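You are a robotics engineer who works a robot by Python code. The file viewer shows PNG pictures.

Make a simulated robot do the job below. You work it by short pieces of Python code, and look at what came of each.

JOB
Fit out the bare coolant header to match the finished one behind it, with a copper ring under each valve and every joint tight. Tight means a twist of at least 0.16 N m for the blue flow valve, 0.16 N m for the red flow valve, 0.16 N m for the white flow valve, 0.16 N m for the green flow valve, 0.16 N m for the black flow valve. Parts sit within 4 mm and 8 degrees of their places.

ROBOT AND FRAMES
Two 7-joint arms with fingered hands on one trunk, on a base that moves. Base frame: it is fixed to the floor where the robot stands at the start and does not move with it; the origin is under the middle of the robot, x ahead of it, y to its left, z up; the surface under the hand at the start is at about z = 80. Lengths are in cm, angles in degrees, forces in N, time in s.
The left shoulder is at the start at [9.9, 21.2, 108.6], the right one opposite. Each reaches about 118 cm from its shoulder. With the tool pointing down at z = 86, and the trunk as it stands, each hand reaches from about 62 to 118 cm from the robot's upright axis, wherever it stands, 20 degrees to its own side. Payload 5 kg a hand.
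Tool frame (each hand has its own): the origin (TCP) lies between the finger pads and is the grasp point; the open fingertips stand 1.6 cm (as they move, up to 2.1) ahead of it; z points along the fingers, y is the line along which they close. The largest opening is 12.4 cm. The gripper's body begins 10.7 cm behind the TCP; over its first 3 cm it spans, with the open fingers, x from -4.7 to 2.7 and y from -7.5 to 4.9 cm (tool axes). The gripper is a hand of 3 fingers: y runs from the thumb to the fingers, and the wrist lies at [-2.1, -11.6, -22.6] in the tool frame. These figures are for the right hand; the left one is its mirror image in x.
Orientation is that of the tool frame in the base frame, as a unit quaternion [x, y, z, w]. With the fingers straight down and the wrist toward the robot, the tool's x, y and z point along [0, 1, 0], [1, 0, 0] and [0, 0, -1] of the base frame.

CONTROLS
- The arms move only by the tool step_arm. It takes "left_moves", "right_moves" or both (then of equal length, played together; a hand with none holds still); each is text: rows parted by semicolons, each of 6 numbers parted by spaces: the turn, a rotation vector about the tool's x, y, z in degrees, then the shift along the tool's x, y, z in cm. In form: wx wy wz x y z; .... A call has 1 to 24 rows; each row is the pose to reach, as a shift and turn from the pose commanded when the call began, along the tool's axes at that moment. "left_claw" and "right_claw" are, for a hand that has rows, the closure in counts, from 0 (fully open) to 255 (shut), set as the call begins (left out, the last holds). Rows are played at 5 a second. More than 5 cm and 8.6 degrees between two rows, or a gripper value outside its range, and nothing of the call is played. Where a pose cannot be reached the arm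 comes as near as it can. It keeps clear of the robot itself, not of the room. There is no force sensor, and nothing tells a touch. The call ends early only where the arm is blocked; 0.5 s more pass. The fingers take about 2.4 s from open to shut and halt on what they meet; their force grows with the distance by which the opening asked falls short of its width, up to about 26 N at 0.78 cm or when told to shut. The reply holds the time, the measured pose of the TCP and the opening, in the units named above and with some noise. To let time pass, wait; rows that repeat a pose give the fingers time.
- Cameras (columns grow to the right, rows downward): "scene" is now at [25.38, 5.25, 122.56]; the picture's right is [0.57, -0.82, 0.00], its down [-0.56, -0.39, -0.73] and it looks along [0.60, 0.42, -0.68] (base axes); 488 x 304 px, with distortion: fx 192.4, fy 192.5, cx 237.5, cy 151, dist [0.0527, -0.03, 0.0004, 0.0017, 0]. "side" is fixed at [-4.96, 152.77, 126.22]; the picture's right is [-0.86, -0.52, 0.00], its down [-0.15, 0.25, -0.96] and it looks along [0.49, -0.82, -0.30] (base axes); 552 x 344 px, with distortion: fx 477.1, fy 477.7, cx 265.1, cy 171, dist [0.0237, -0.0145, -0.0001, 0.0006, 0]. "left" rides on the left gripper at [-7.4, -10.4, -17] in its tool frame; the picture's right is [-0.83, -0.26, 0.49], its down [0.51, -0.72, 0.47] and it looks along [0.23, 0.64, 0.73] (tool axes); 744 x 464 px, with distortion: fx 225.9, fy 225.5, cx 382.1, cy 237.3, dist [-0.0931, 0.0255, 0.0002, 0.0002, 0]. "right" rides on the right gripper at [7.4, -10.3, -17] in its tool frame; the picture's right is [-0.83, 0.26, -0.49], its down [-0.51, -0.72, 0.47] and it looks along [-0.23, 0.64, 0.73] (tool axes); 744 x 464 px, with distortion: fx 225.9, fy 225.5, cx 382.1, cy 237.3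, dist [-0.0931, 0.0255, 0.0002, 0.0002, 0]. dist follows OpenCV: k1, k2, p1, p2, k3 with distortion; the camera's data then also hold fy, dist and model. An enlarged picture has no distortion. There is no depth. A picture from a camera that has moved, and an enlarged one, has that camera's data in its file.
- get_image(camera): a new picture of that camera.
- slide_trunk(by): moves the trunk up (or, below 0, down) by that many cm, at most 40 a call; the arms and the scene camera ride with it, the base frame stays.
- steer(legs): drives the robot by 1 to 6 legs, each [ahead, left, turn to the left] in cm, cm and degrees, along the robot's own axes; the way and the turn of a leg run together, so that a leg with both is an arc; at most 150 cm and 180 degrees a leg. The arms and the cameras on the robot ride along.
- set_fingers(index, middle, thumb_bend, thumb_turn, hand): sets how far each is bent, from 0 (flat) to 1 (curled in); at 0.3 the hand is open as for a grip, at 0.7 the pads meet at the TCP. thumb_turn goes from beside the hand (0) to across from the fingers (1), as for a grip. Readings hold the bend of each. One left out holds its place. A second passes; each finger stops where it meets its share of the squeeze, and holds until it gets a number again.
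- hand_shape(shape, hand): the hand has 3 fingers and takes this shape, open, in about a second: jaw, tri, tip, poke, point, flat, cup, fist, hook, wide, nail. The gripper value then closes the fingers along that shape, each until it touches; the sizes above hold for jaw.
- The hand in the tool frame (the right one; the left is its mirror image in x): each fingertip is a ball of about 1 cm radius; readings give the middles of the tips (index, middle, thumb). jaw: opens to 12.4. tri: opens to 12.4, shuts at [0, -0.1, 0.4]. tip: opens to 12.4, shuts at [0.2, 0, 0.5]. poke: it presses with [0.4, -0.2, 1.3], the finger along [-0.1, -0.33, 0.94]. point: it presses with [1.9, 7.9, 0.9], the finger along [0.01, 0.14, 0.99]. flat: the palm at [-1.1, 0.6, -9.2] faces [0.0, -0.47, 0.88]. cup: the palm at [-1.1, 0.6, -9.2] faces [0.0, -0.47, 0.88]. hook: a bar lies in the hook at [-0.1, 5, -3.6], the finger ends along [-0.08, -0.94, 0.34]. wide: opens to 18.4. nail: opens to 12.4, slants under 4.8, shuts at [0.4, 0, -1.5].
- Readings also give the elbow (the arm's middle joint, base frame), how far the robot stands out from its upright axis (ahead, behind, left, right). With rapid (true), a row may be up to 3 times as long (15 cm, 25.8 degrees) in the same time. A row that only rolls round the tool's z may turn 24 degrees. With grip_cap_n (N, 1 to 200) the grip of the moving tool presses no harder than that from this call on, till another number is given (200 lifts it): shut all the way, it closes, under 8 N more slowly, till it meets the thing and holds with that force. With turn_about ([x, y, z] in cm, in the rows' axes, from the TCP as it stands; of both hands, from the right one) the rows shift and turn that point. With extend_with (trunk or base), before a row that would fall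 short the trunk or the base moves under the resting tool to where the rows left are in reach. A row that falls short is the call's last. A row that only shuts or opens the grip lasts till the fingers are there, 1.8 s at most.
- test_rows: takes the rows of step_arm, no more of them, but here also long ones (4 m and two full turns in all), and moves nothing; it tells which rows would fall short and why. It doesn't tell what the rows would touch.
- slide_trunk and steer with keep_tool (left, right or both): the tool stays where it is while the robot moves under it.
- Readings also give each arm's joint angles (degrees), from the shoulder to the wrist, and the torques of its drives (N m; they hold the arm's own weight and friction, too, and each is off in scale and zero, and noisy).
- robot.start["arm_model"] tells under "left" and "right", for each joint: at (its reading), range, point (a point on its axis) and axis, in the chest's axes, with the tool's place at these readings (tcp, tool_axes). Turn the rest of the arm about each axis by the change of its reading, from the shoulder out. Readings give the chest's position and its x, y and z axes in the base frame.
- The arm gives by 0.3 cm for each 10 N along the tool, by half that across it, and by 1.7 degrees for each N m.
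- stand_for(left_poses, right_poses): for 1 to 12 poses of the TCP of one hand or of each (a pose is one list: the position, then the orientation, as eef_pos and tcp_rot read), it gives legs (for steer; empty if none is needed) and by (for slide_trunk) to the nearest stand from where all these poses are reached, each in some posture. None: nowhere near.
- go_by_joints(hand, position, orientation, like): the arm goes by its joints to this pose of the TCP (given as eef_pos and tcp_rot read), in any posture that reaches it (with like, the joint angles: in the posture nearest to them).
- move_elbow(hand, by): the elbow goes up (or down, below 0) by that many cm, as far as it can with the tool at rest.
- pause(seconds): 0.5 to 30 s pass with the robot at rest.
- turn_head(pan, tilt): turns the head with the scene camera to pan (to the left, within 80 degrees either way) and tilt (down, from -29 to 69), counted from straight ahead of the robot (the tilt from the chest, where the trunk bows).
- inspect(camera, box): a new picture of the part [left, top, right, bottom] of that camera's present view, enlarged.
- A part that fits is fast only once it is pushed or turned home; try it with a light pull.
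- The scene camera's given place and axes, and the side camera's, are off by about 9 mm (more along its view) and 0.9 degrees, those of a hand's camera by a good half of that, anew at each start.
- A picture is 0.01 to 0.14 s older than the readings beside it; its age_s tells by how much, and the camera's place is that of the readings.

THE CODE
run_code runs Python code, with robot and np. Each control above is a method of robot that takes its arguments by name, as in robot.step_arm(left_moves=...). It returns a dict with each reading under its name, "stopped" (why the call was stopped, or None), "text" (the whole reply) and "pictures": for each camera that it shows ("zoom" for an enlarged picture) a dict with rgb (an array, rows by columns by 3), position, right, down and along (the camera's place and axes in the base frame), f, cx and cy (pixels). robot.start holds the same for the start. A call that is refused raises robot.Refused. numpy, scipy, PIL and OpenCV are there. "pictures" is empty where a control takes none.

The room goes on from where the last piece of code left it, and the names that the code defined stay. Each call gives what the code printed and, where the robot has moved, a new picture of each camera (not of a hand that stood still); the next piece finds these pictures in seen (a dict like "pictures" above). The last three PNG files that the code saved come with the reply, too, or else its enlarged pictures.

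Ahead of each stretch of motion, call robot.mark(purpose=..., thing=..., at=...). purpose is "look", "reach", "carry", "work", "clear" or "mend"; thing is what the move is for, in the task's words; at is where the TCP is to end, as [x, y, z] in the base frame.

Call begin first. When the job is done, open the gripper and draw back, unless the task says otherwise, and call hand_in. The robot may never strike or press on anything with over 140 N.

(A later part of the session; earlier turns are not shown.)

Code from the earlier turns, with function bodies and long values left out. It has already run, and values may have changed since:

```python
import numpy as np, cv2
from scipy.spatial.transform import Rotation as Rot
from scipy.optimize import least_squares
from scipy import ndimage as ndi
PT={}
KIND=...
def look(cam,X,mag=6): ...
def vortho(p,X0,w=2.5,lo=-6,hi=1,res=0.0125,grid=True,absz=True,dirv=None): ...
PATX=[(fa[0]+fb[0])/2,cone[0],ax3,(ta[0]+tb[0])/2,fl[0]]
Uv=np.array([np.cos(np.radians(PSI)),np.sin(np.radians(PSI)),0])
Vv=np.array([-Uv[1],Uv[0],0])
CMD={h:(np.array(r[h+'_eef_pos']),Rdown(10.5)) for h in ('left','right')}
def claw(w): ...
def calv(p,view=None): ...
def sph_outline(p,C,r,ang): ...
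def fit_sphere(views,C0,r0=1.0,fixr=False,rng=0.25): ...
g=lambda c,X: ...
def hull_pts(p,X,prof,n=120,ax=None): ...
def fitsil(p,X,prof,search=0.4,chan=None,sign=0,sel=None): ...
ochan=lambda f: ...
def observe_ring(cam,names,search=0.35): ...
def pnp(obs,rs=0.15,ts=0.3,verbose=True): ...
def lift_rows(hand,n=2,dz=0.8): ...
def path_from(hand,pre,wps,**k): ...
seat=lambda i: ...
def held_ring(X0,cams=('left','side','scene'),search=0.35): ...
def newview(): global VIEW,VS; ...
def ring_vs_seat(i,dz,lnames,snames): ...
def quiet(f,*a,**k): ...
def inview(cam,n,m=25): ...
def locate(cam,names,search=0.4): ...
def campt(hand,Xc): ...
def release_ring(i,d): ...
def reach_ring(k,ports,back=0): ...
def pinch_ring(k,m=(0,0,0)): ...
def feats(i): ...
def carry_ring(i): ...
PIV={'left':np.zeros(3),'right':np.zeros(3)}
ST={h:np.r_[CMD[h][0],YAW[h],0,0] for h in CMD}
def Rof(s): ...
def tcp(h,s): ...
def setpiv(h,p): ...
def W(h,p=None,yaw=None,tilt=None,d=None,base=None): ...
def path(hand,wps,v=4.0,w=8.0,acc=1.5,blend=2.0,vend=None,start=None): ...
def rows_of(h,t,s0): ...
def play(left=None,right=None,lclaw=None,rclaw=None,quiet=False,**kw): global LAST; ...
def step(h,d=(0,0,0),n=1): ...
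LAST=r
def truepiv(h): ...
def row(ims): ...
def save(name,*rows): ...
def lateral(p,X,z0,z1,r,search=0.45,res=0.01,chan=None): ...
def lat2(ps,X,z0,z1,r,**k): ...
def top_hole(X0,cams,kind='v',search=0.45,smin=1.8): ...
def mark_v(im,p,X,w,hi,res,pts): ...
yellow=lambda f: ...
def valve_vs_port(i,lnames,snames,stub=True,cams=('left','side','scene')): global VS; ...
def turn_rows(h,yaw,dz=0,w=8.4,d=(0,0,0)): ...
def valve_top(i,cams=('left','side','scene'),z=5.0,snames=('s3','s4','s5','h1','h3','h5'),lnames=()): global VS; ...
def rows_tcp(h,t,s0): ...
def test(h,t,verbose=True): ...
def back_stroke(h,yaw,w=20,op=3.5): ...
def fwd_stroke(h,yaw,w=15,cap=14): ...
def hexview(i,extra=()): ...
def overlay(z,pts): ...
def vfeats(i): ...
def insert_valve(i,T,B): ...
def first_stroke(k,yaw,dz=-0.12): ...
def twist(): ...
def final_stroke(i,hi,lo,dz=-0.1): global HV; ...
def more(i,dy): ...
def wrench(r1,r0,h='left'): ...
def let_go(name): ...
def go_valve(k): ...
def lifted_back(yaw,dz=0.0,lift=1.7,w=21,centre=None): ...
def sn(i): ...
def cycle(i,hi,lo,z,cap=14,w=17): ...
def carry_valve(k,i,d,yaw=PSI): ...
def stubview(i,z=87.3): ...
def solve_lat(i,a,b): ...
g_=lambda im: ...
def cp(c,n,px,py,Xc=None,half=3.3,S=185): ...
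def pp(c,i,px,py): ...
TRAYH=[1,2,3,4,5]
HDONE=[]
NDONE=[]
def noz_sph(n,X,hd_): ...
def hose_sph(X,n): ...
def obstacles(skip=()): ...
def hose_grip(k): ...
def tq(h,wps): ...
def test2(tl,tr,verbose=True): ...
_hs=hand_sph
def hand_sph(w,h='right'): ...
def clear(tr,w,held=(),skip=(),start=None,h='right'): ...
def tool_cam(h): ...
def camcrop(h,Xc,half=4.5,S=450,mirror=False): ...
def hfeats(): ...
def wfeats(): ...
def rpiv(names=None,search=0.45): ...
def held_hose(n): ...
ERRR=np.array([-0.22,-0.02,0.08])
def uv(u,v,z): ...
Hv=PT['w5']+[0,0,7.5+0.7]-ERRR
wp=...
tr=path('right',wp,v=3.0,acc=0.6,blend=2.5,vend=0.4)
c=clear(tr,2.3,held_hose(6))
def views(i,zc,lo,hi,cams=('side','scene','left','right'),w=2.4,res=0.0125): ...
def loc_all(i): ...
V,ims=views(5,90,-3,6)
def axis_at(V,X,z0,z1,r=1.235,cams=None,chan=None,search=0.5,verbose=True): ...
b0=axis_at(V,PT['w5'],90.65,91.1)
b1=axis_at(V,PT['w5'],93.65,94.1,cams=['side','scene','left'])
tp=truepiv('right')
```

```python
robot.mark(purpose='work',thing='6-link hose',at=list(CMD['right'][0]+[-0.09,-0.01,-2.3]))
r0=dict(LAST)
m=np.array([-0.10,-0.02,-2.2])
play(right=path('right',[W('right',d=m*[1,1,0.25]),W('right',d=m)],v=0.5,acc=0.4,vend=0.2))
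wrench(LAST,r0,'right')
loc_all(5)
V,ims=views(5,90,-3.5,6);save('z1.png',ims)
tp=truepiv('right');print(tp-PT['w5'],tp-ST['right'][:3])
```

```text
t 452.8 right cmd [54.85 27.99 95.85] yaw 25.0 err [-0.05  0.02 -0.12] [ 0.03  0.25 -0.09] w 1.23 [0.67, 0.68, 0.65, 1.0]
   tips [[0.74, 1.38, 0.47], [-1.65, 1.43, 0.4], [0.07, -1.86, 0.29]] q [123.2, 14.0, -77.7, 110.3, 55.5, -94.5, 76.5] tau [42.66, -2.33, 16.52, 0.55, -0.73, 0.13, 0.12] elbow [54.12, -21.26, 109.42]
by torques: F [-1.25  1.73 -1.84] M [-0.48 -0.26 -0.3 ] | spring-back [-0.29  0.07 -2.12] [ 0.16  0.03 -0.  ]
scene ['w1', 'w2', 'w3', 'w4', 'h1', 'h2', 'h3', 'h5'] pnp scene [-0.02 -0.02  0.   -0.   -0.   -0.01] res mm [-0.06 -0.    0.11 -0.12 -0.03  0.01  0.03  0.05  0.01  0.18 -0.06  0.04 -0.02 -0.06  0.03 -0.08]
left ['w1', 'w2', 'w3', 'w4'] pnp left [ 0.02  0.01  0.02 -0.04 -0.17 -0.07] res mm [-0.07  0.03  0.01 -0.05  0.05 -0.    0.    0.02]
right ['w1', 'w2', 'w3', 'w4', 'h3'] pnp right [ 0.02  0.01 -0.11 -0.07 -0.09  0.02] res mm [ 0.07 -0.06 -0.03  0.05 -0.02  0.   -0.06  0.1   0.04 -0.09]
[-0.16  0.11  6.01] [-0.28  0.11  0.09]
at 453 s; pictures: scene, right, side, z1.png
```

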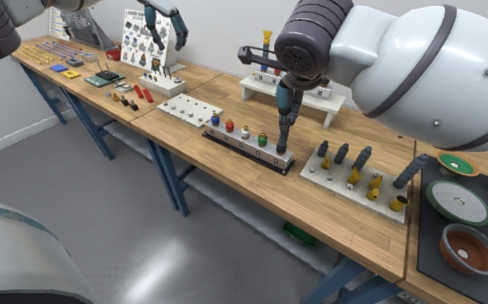

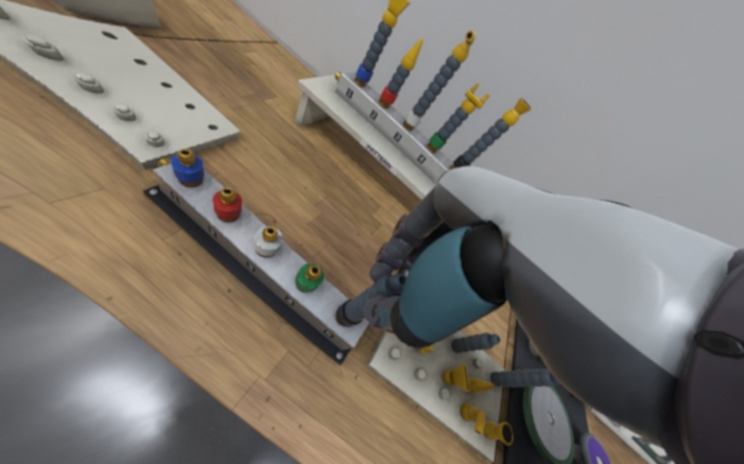

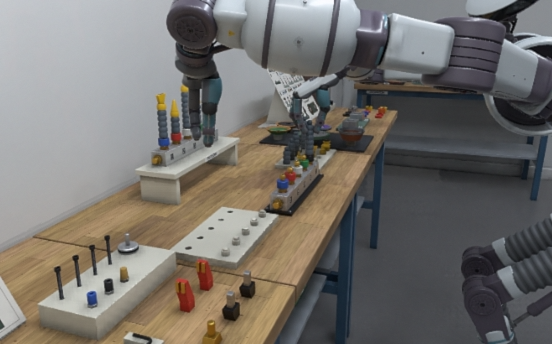

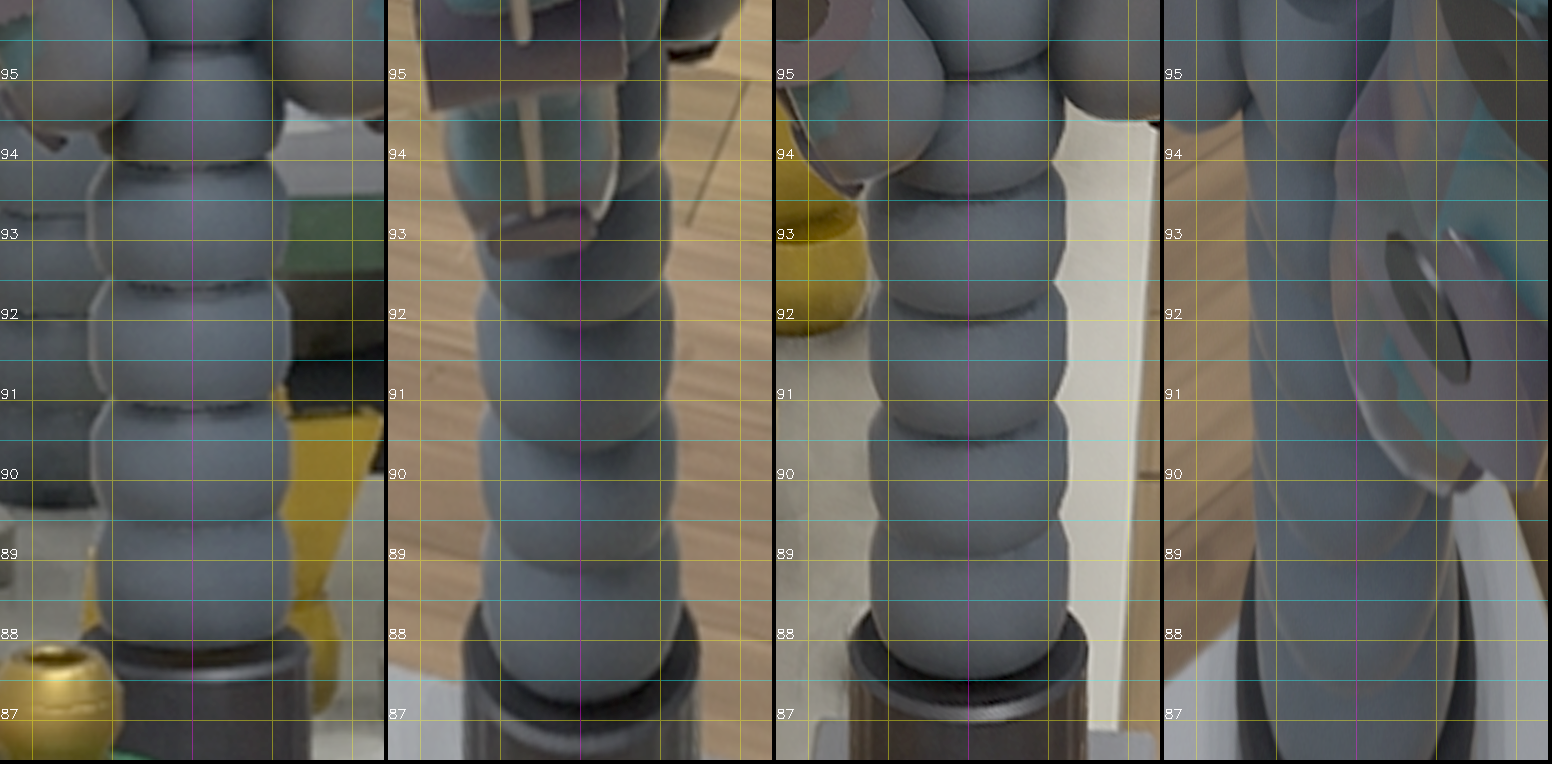

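```python
def pview(c,X,z,lo,hi,res=0.008,w=2.0):
    X=np.r_[X[:2],z];return g_(vortho(calv(look(c,X)),X,w,lo,hi,res,absz=False))
PAX=[np.r_[x[:2],0] for x in PATX]
VP={c:calv(look(c,np.r_[PATX[0][:2],97])) for c in ('side','scene','left','right')}
o=axis_at(VP,PAX[0],97.0,97.4);PAX[0][:2]+=o
save('z1.png',[pview(c,PAX[0],96.42,-2.2,3.5) for c in ('side','left','right')],[pview(c,PT['w5'],88.10,-2.2,3.5) for c in ('side','left','scene')])
```

```text
z 97.2 {'side': np.float64(-0.37), 'scene': np.float64(-0.25), 'left': np.float64(-0.4), 'right': np.float64(0.05)} -> [0.34 0.19] res [-0.01  0.31  0.07 -0.01]
at 453 s; pictures: z1.png
```

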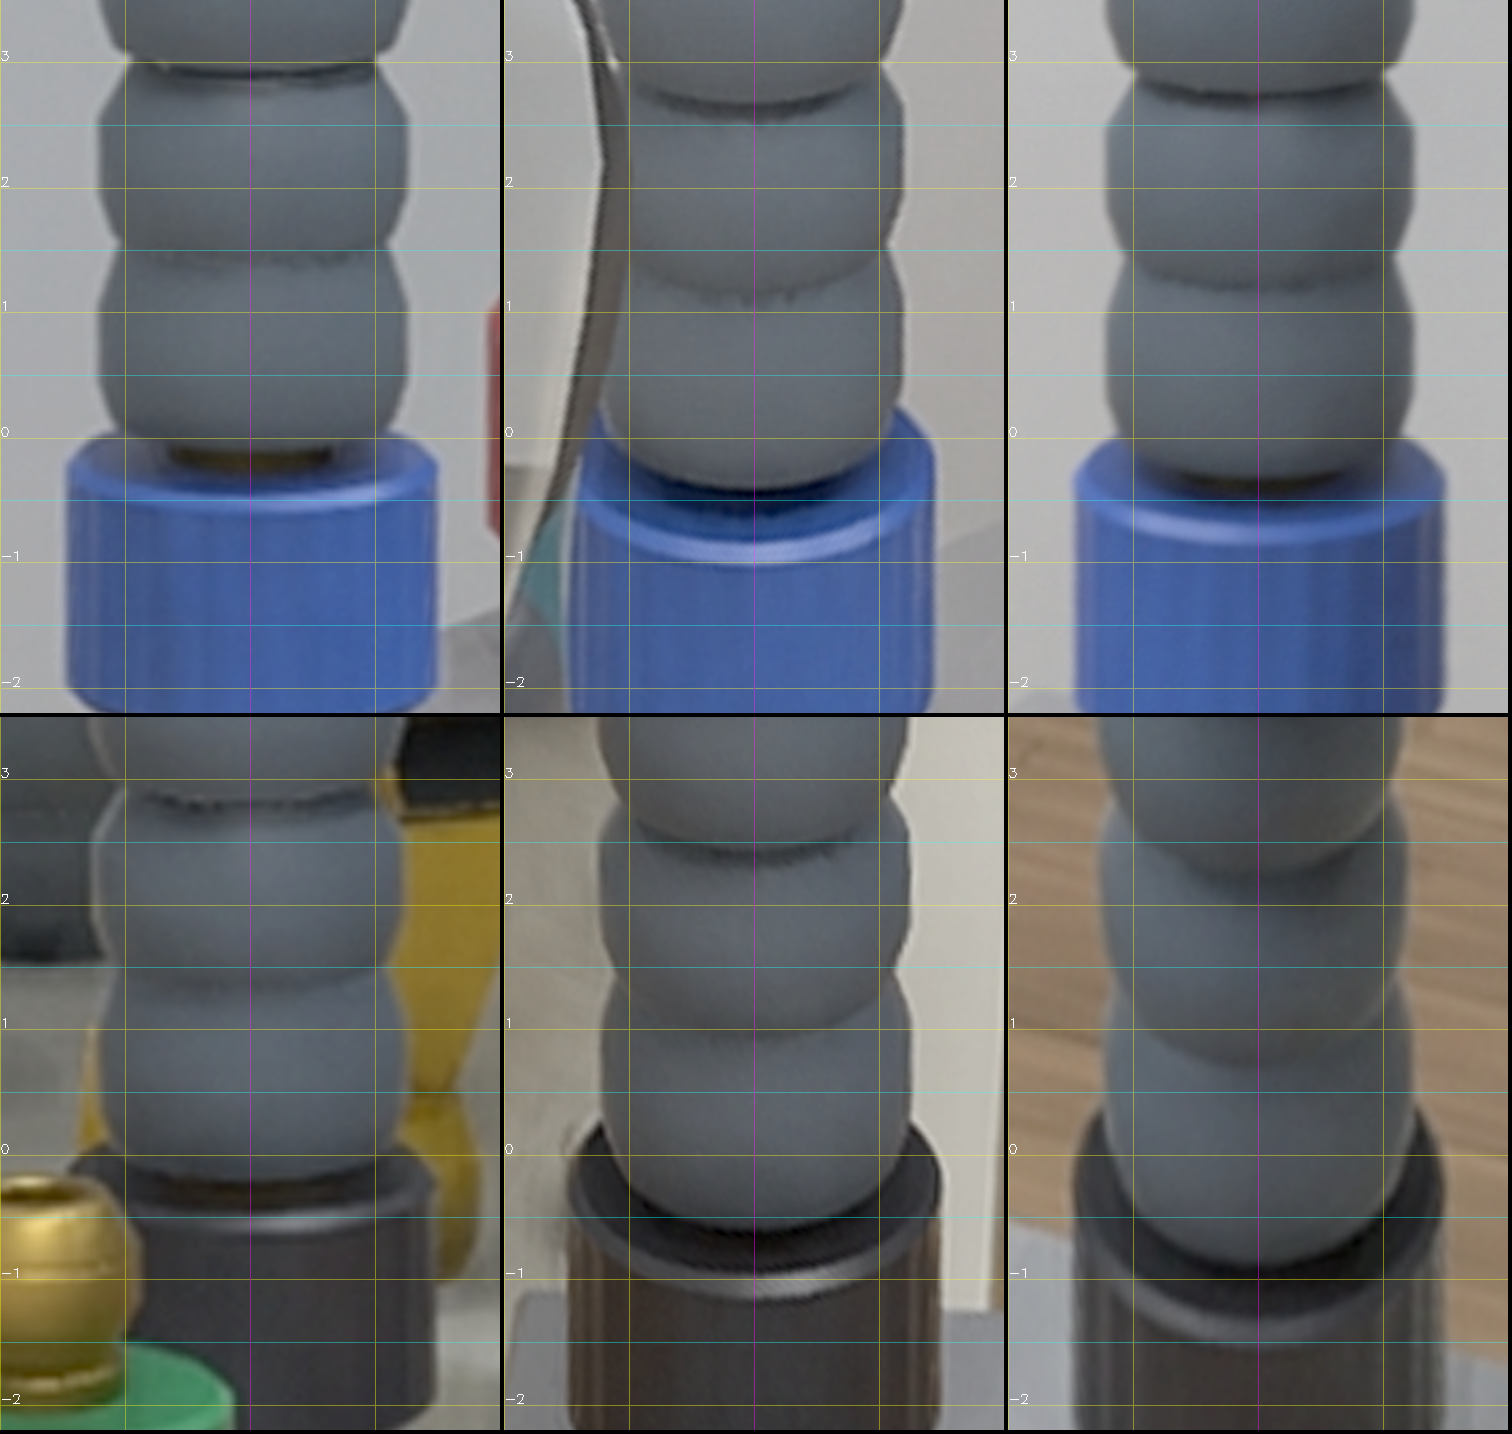

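```python
def strip(V,i,z0,z1,c):
    return vortho(V[c],np.r_[PT['w%d'%i][:2],0],1.0,z0,z1,0.01,grid=False).astype(float).mean(-1)
def dz_between(Va,Vb,i,z0,z1,cams=('side','left','scene'),rng=0.8):
    out=[]
    for c in cams:
        a=strip(Va,i,z0,z1,c);b=strip(Vb,i,z0-rng,z1+rng,c);hp=lambda f:(f-ndi.gaussian_filter(f,(25,25))).astype(np.float32)
        M=cv2.matchTemplate(hp(b),hp(a)[:,20:-20],cv2.TM_CCOEFF_NORMED);j=np.unravel_index(M.argmax(),M.shape);out.append((c,round(rng-j[0]*0.01,2),round(float(M.max()),2)))
    return out
V0=V;r0=dict(LAST)
play(right=path('right',[W('right',d=[0.04,-0.03,-0.6])],v=0.3,acc=0.3,vend=0.15))
wrench(LAST,r0,'right')
loc_all(5)
V,ims=views(5,90,-3.5,6);save('z1.png',ims)
tp=truepiv('right');print(tp-PT['w5'],tp-ST['right'][:3]);print(dz_between(V0,V,5,89.0,92.4))
```

```text
t 453.9 right cmd [54.89 27.96 95.25] yaw 25.0 err [-0.08 -0.01  0.61] [ 0.29 -0.18 -0.09] w 1.29 [0.68, 0.68, 0.64, 1.0]
   tips [[0.87, 1.38, 0.45], [-1.65, 1.43, 0.4], [0.07, -1.86, 0.29]] q [123.0, 14.1, -77.7, 110.4, 55.2, -94.5, 76.5] tau [34.62, -2.72, 10.42, 0.34, 0.41, 0.4, 0.03] elbow [54.35, -21.17, 109.11]
by torques: F [  0.87   1.19 -13.87] M [ 0.53 -0.03  0.34] | spring-back [ 0.01 -0.06  0.13] [ 0.26 -0.44 -0.  ]
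scene ['w1', 'w2', 'w3', 'w4', 'h1', 'h2', 'h3', 'h5'] pnp scene [-0.02 -0.01  0.   -0.02 -0.01 -0.02] res mm [-0.04 -0.06  0.11 -0.04 -0.04  0.01 -0.    0.07  0.01  0.17  0.01  0.05 -0.09 -0.08  0.04 -0.08]
left ['w1', 'w2', 'w3', 'w4'] pnp left [ 0.01  0.01  0.    0.06 -0.11 -0.04] res mm [-0.02 -0.02 -0.02  0.01  0.11  0.03 -0.05 -0.02]
right ['w1', 'w2', 'w3', 'w4', 'h3'] pnp right [ 0.03 -0.02 -0.1  -0.18  0.07 -0.04] res mm [ 0.02 -0.01 -0.01 -0.03 -0.02  0.03  0.    0.08  0.01 -0.07]
[-0.16 -0.03  5.99] [-0.32 -0.    0.67]
[('side', np.float64(0.08), 0.95), ('left', np.float64(0.08), 0.94), ('scene', np.float64(0.02), 0.92)]
at 454 s; pictures: scene, side, z1.png
```

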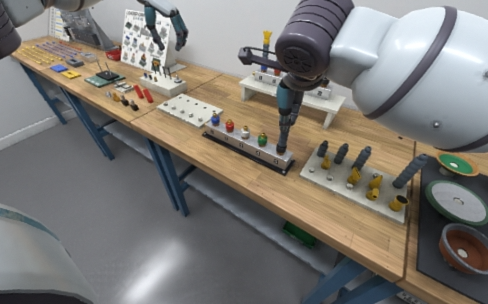

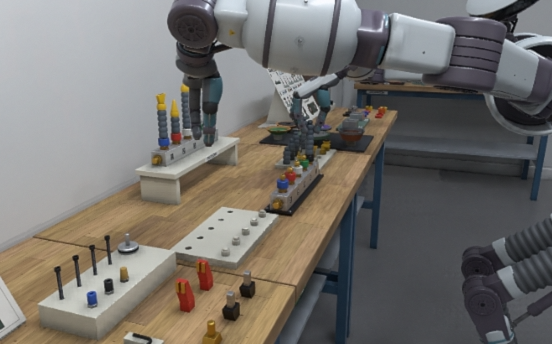

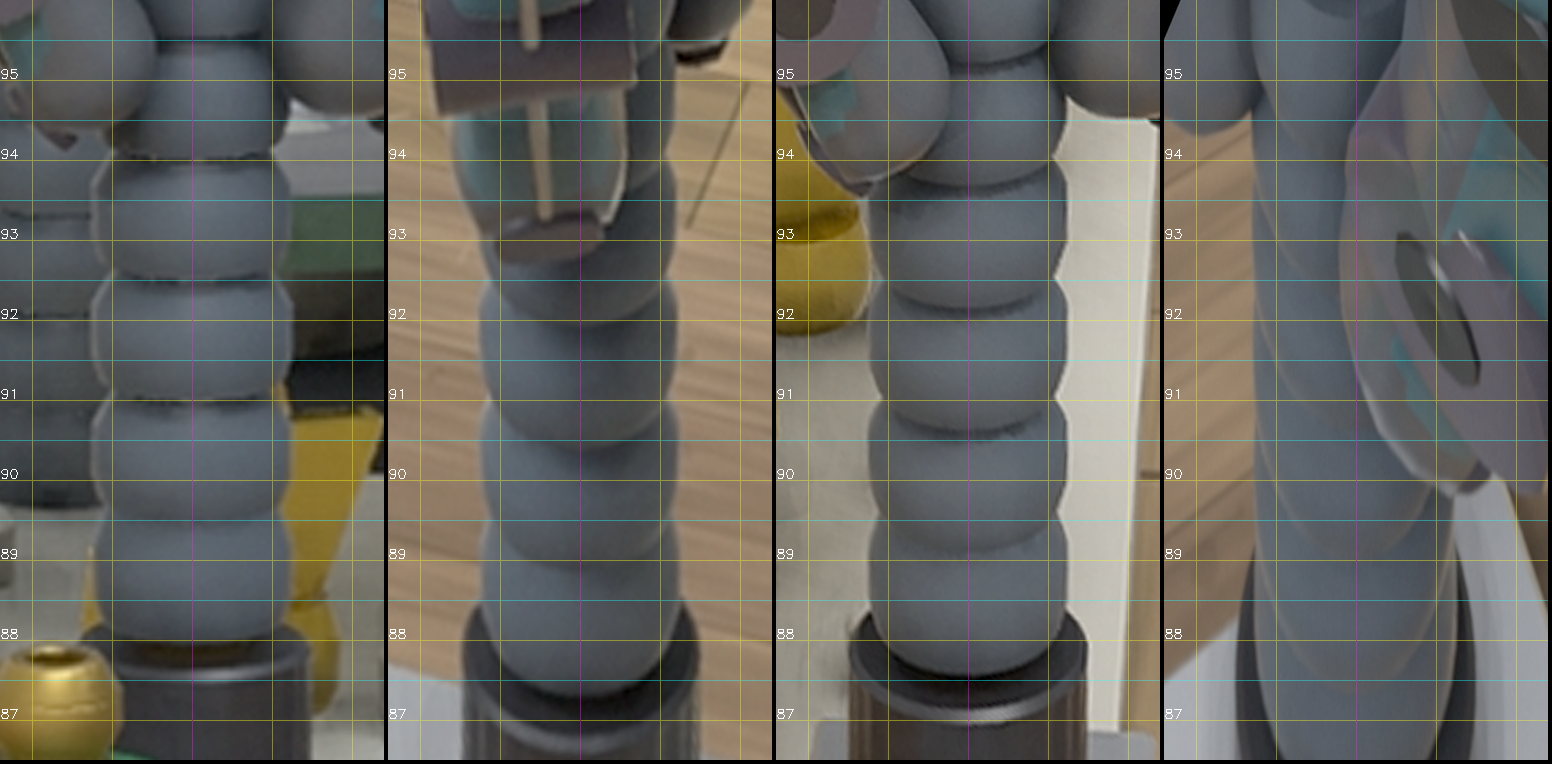

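```python
V1=V
play(right=path('right',[W('right',d=[0,0,1.0])],v=0.4,acc=0.4,vend=0.2))
wrench(LAST,r0,'right')
loc_all(5)
V,ims=views(5,90,-3.5,6);save('z1.png',ims)
tp=truepiv('right');print(tp-PT['w5'],tp-ST['right'][:3]);print(dz_between(V1,V,5,89.0,92.4))
```

```text
t 455.0 right cmd [54.89 27.96 96.25] yaw 25.0 err [ 0.03 -0.14 -0.3 ] [-0.13  0.22 -0.09] w 1.3 [0.68, 0.67, 0.64, 1.0]
   tips [[0.87, 1.38, 0.45], [-1.47, 1.39, 0.35], [0.13, -1.86, 0.29]] q [123.1, 14.2, -77.4, 110.4, 55.6, -94.8, 76.3] tau [45.77, -2.13, 20.63, 0.67, -1.81, 0.82, 0.24] elbow [54.32, -21.51, 109.15]
by torques: F [ 0.64 -0.81  5.67] M [ 0.71 -0.22  0.28] | spring-back [ 0.12 -0.19  0.22] [-0.16 -0.03  0.  ]
scene ['w1', 'w2', 'w3', 'w4', 'h1', 'h2', 'h3', 'h5'] pnp scene [-0.01  0.01  0.01 -0.04 -0.01 -0.05] res mm [-0.02 -0.02  0.08 -0.03 -0.02  0.02  0.01  0.02 -0.01  0.12 -0.03  0.02 -0.06 -0.12  0.07 -0.  ]
left ['w1', 'w2', 'w3', 'w4'] pnp left [ 0.01  0.02  0.02  0.09 -0.04 -0.04] res mm [-0.01 -0.03 -0.05  0.02  0.03  0.04  0.03 -0.03]
right ['w1', 'w2', 'w3', 'w4', 'h3'] pnp right [ 0.02 -0.01 -0.03 -0.07 -0.07 -0.06] res mm [ 0.05 -0.03 -0.02 -0.05 -0.04  0.03 -0.01  0.13  0.01 -0.07]
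[-0.11 -0.09  6.1 ] [-0.27 -0.06 -0.22]
[('side', np.float64(0.03), 0.9), ('left', np.float64(0.04), 0.94), ('scene', np.float64(0.01), 0.93)]
at 455 s; pictures: scene, side, z1.png
```

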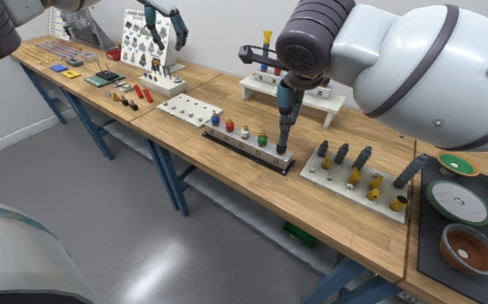

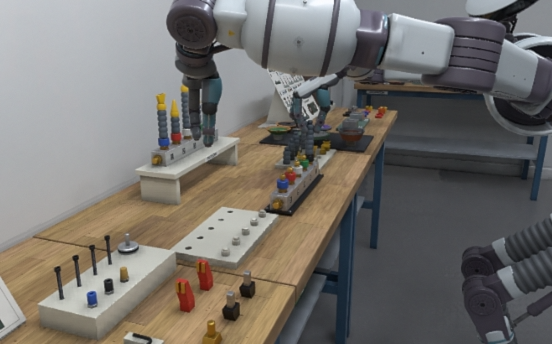

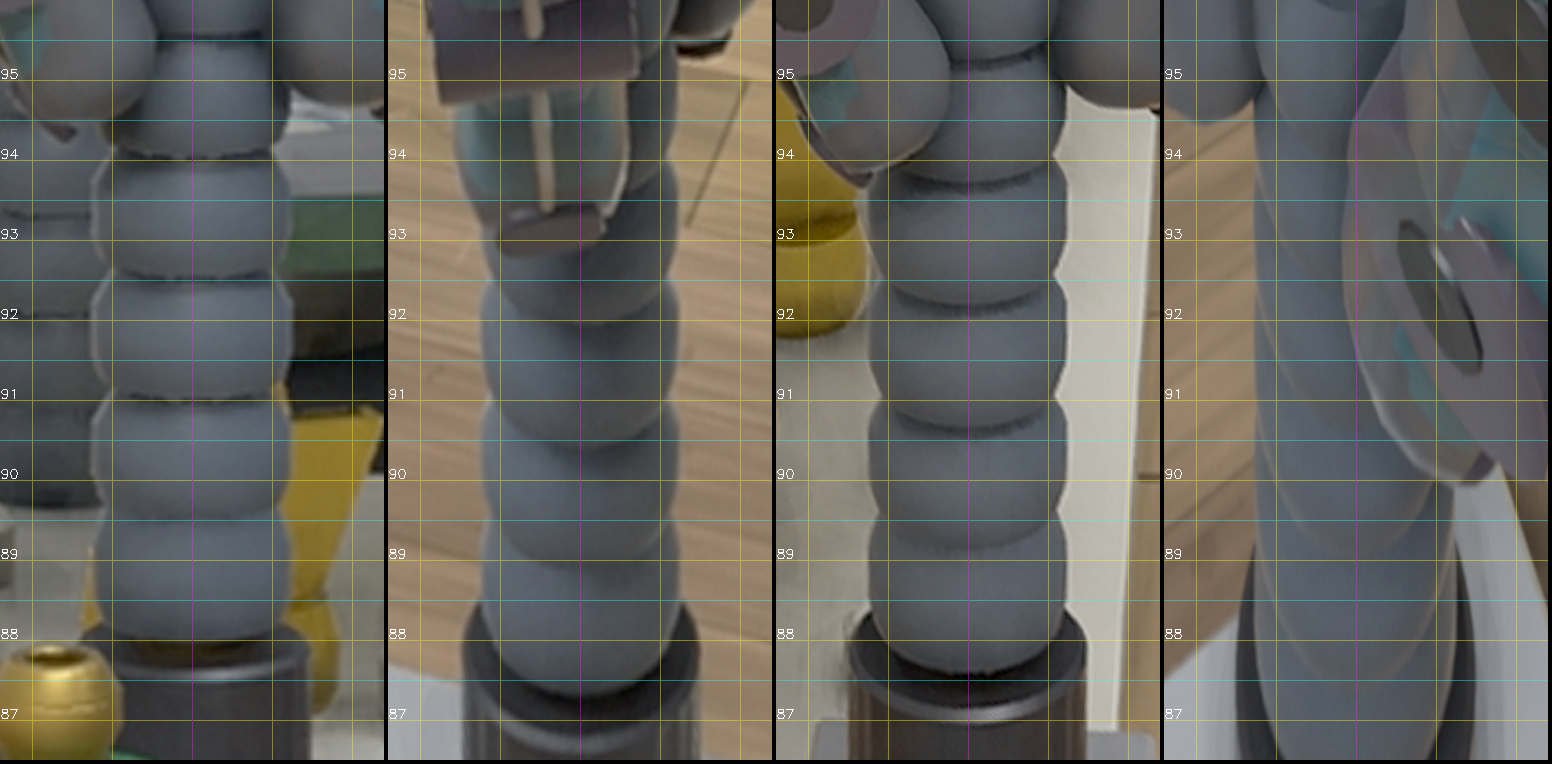

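```python
HDONE.append(5);PT['t5']=PT['w5']+[0,0,9.05];KIND['t']=KIND['h']
def wfeats(): return ['w%d'%i for i in range(1,6) if i not in HDONE]+['t%d'%i for i in HDONE if i not in NDONE]
ERRT=np.array([-0.22,-0.03,-0.02])
def plan_reach(G,yaw,via=(),lift=4.6,above=4.8,v=3.2):
    a=W('right',d=[0,0,lift]);e=W('right',p=G-ERRT,yaw=yaw)
    wp=[W('right',d=[0,0,lift+1.2])]+list(via)+[W('right',d=[0,0,above+1.2],base=e),e]
    return path('right',wp,v=v,acc=0.8,blend=2.2,vend=0.45)
def release(name,w=3.9):
    robot.mark(purpose='clear',thing=name,at=list(CMD['right'][0]+[0,0,5]))
    play(right=step('right'),rclaw=claw(w),quiet=True)
release('6-link hose')
setpiv('right',[-0.36,-0.05,0.45])
tr=plan_reach(hose_grip(2),5);print(len(tr),test('right',tr));c=clear(tr,3.8)
```

```text
15 True
clear: [((0.33, 0, 'hand'), 'H5'), ((0.35, 13, 'hand'), 'h2'), ((1.23, 14, 'hand'), 'twin')]
at 456 s; pictures: scene, right, side
```

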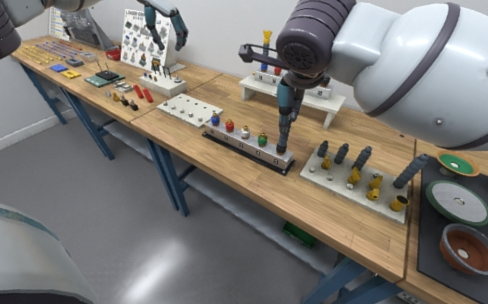

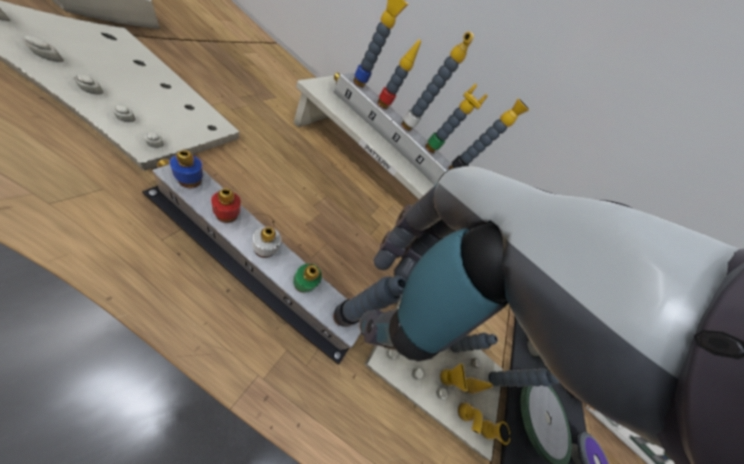

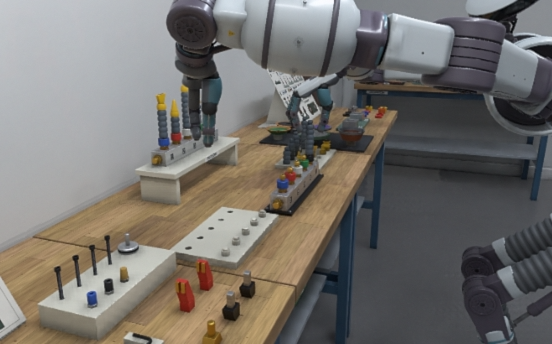

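```python
robot.mark(purpose='reach',thing='4-link hose',at=list(tcp('right',tr[-1])[0]))
play(right=tr)
tp=rpiv(['h1','h2','h3','h5','w5']if False else [n for n in hfeats()]);print('to grip',tp-hose_grip(2))
quiet(locate,'scene',['w1','w2','w3','w4','h1']);locate('left',['w1','w2','w3','w4'])
print(top_hole(PT['t5'],('scene','left','side'),'h'))
save('z1.png',[g_(look('right',tp,4)['rgb']),g_(look('scene',tp,6)['rgb'])])
```

```text
t 459.9 right cmd [67.83 15.16 86.22] yaw 5.0 err [ 0.02 -0.1  -0.18] [-0.25  0.23  0.11] w 3.8 [0.57, 0.57, 0.57, 1.0]
   tips [[0.78, 2.95, 0.5], [-1.53, 2.92, 0.48], [0.0, -2.97, 0.4]] q [117.0, 26.9, -81.9, 107.1, 47.3, -92.0, 82.0] tau [45.59, -1.39, 18.9, 2.84, -1.15, 0.19, 0.17] elbow [52.82, -31.79, 104.14]
true-cmd [-0.22  0.02 -0.01] true-reading [-0.25  0.12  0.17]
to grip [-0.    0.05  0.01]
left ['w1', 'w2', 'w3', 'w4'] pnp left [ 0.02  0.02  0.03  0.06 -0.04 -0.04] res mm [-0.05  0.   -0.02 -0.02  0.07  0.03  0.01 -0.01]
(array([54.73, 27.59, 98.52]), [0.01, 0.01, 0.01])
at 460 s; pictures: scene, right, side, z1.png
```

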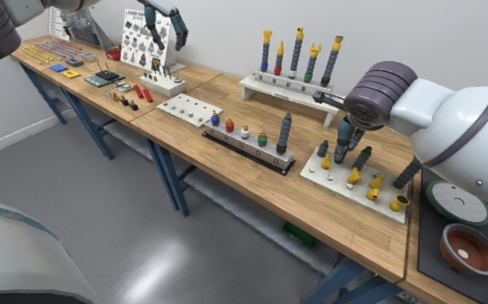

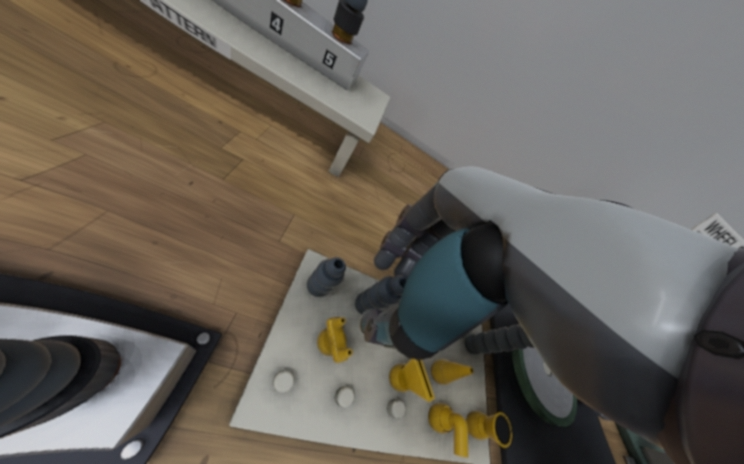

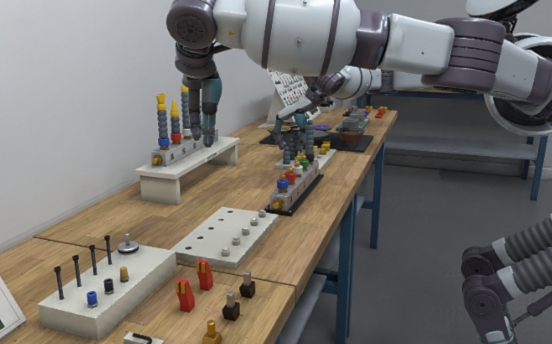

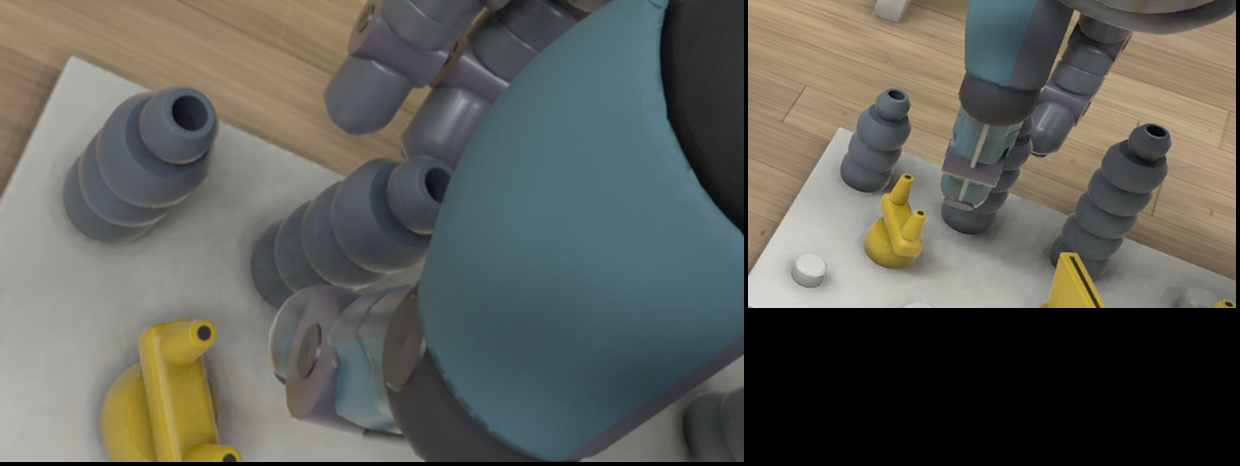

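```python
def extra_sph():
    s=[]
    def seg(a,b,r0,r1,n=5):
        for t in np.linspace(0,1,n): s.append((np.array(a,float)*(1-t)+np.array(b,float)*t,r0+(r1-r0)*t))
    seg([7.6,-10.9,-17.7],[7.6,-10.9,-17.7],1.8,1.8,1);seg([7.6,-10.9,-17.7],[0,-8,-18],0.9,0.9,6)
    seg([-1,-3.5,-13],[-1.6,-8,-18],3.9,3.9,4);seg([-1.6,-8,-18],[-2.1,-11.6,-22.6],4.2,5.2,3)
    return s
R=Rot.from_quat(LAST['right_tcp_rot']).as_matrix();P0=tp-R@PIV['right'];ims=[]
for c,mag in (('scene',3),('side',5),('left',6)):
    z=calv(look(c,tp+[-4,0,12],mag));im=cv2.resize(g_(z['rgb']),None,fx=1.8,fy=1.8,interpolation=cv2.INTER_CUBIC);o=im.copy()
    for t,r_ in hand_sph(3.8)+extra_sph():
        for q in sph_outline(z,P0+R@np.array(t),r_,np.arange(0,360,10)): cv2.circle(im,tuple(np.round(q*1.8+0.4).astype(int)),1,(0,255,0),-1)
    ims.append([o,im])
save('z1.png',*ims[:2])
```

```text
at 460 s; pictures: z1.png
```

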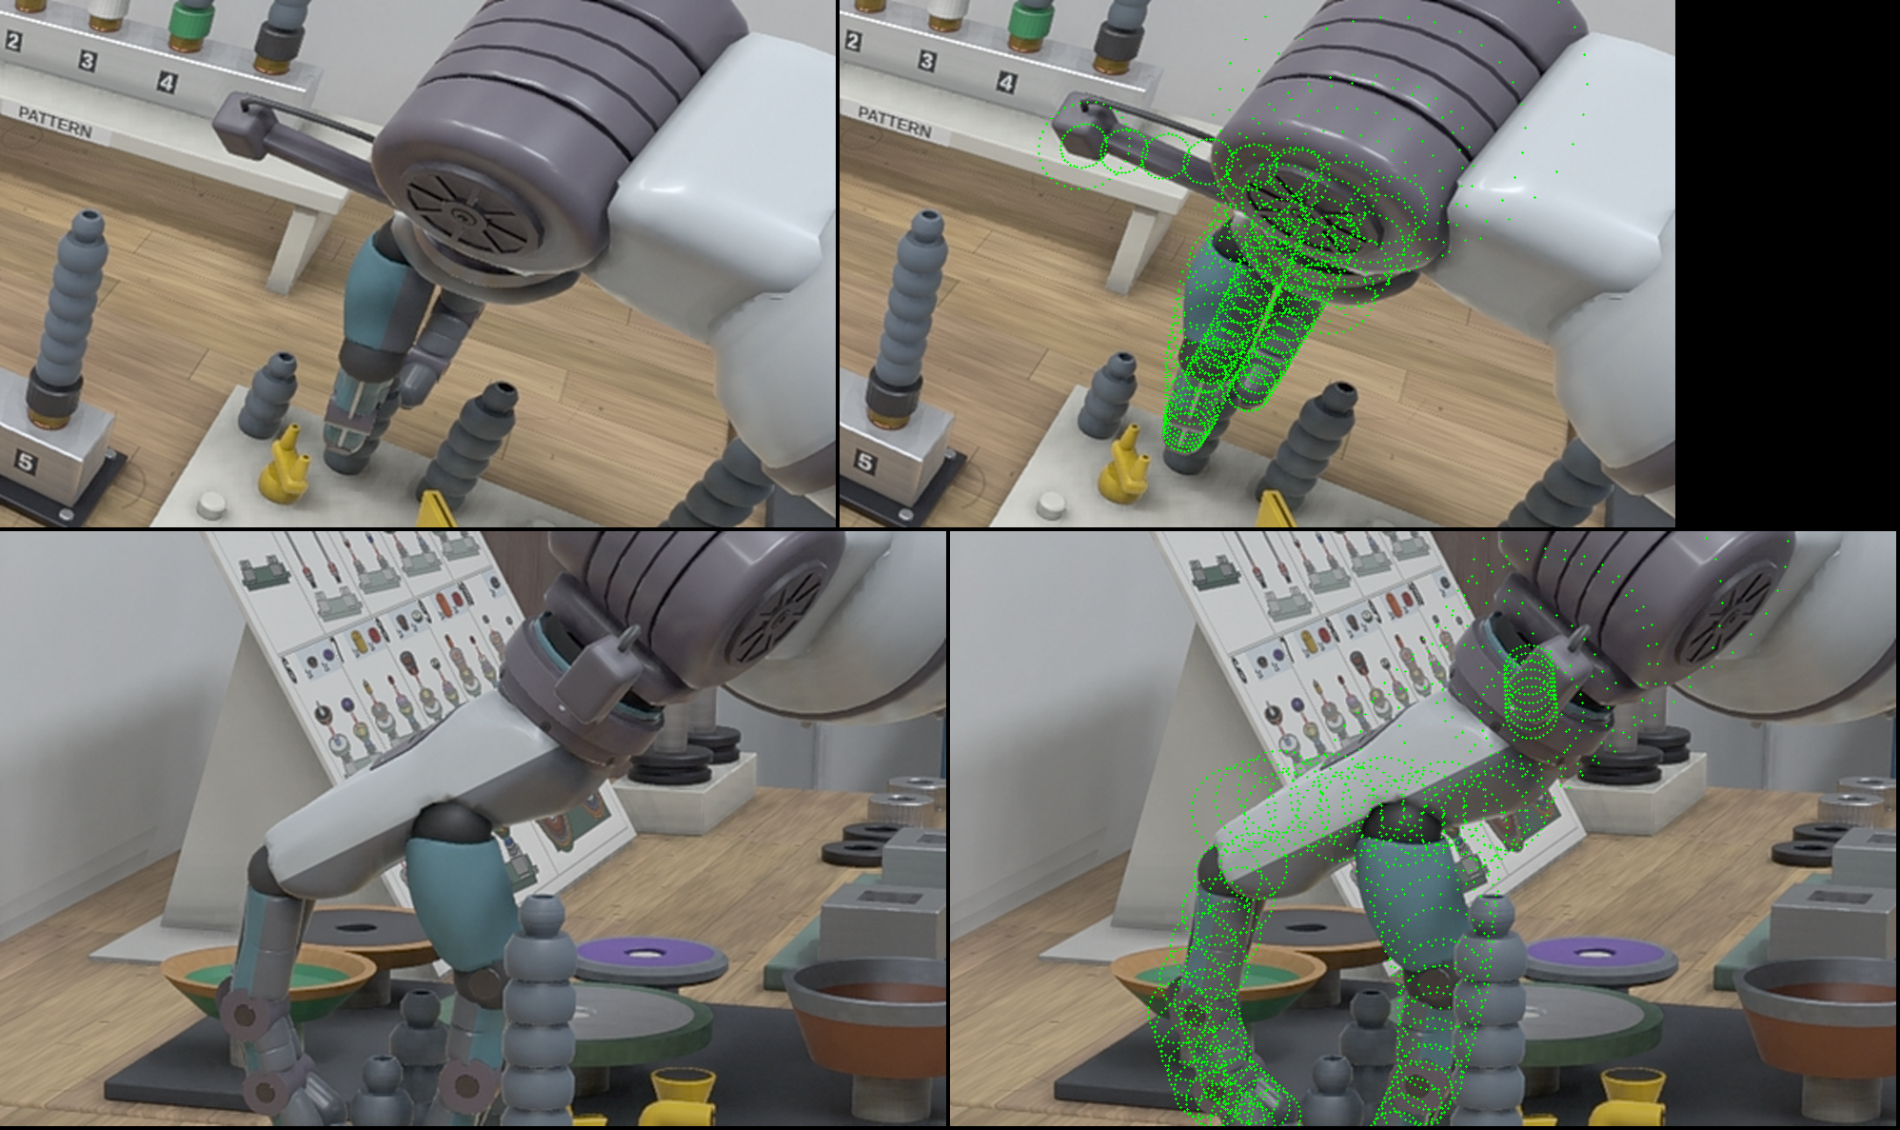

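```python
def hand_sph(w,h='right'):
    s=[(c*[-1,1,1],r) for c,r in _hs(w)]+extra_sph()+[(np.array([-2.1,-14,-21.5]),4.3)]
    return s if h=='right' else [(c*[-1,1,1],r) for c,r in s]
def held_hose(n):
    L=1.5*(n-1);p=PIV['right'];s=[(p+[0,0,L-c[2]],r) for c,r in hose_sph(np.zeros(3),n)[1:]]
    return s+[(p+[0.72*np.cos(a),0.72*np.sin(a),L-0.5],0.5) for a in np.arange(0,6.2,0.7)]
ERRH=np.array([-0.22,0.05,-0.05])
def portuv(i,du,dv,z): return np.r_[(PT['w%d'%i]+du*Uv+dv*Vv)[:2],z]
def plan_carry(i,L,top,via,yaw,lift=5.5,v=3.0,hover=0.7):
    Hv=np.r_[PT['w%d'%i][:2],top+L+hover]-ERRH
    wp=[W('right',d=[0,0,2.0]),W('right',d=[0,0,lift])]+[W('right',p=np.r_[p[:2],Hv[2]+p[2]],yaw=y) for p,y in via]+[W('right',p=Hv+[0,0,0.8],yaw=yaw),W('right',p=Hv,yaw=yaw)]
    return path('right',wp,v=v,acc=0.6,blend=2.5,vend=0.4)
TRAYH.remove(2)
tr=plan_carry(4,4.5,89.48,[(portuv(4,8,-1.5,0.8),12)],12,lift=6.5);print(len(tr),test('right',tr));c=clear(tr,2.0,held_hose(4))
def measure_hose(i,n,hover=0.7):
    global V
    loc_all(i);V,ims=views(i,90.5,-3,5.5);save('z1.png',ims);w=PT['w%d'%i]
    b0=axis_at(V,w,89.48+hover+0.5,89.48+hover+0.95)
    b1=axis_at(V,w,89.48+hover+2.0,89.48+hover+2.45,cams=['side','scene','left'])
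    tp=truepiv('right');print('pivot',tp-w,'true-cmd',tp-ST['right'][:3],'gap',tp[2]-w[2]-1.5*(n-1))
    return b0,tp
if c>0.4:
    play(right=step('right'),rclaw=255,grip_cap_n=20)
    robot.mark(purpose='carry',thing='4-link hose',at=list(tcp('right',tr[-1])[0]-[0,0,2.1]))
    play(right=tr)
    b0,tp=measure_hose(4,4)
```

```text
18 True
clear: [((0.7, 17, 'held'), 'v4'), ((1.25, 5, 'held'), 'h1'), ((1.73, 0, 'hand'), 'twin')]
t 461.4 right cmd [67.83 15.16 86.22] yaw 5.0 err [ 0.03 -0.09 -0.16] [-0.09  0.24  0.11] w 1.18 [0.68, 0.66, 0.64, 1.0]
   tips [[0.91, 1.08, 0.53], [-1.53, 1.49, 0.55], [0.02, -2.05, 0.33]] q [116.9, 26.9, -81.9, 107.1, 47.3, -92.0, 82.0] tau [45.32, -1.68, 18.38, 2.75, -1.09, 0.05, 0.09] elbow [52.82, -31.79, 104.14]
t 465.5 right cmd [53.74 34.2  95.18] yaw 12.0 err [-0.02  0.11 -0.05] [ 0.    0.   -0.07] w 1.16 [0.68, 0.66, 0.64, 1.0]
   tips [[0.91, 1.08, 0.53], [-1.47, 1.53, 0.46], [-0.02, -1.95, 0.28]] q [126.5, 4.0, -82.5, 101.9, 55.3, -99.8, 91.0] tau [43.67, -0.62, 18.6, -0.02, -1.07, -0.03, 0.05] elbow [53.52, -12.89, 112.08]
scene ['w1', 'w2', 'w3', 't5', 'h1', 'h3', 'h5'] pnp scene [-0.05 -0.03  0.01  0.01 -0.04 -0.04] res mm [-0.08  0.09  0.09 -0.04 -0.03 -0.03  0.03 -0.1   0.03  0.11 -0.03  0.01 -0.01 -0.02]
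left ['w1', 'w2', 'w3', 't5'] pnp left [ 0.02  0.02  0.04  0.05 -0.04 -0.04] res mm [-0.06 -0.01 -0.01 -0.02  0.05  0.04  0.02 -0.01]
right ['w1', 'w2', 'w3'] pnp right [-0.01  0.    0.01  0.01  0.05  0.03] res mm [ 0.02 -0.05 -0.01  0.05 -0.01 -0.  ]
z 90.9 {'side': np.float64(0.1), 'scene': np.float64(0.03), 'left': np.float64(0.05), 'right': np.float64(0.13)} -> [-0.06 -0.1 ] res [-0.    0.01  0.03 -0.02]
z 92.4 {'side': np.float64(0.08), 'scene': np.float64(0.07), 'left': np.float64(0.35)} -> [-0.04 -0.11] res [ 0.   -0.   -0.28]
pivot [-0.02  0.1   5.16] true-cmd [-0.24  0.15 -0.09] gap 0.6630894225269941
at 465 s; pictures: scene, right, side, z1.png
```

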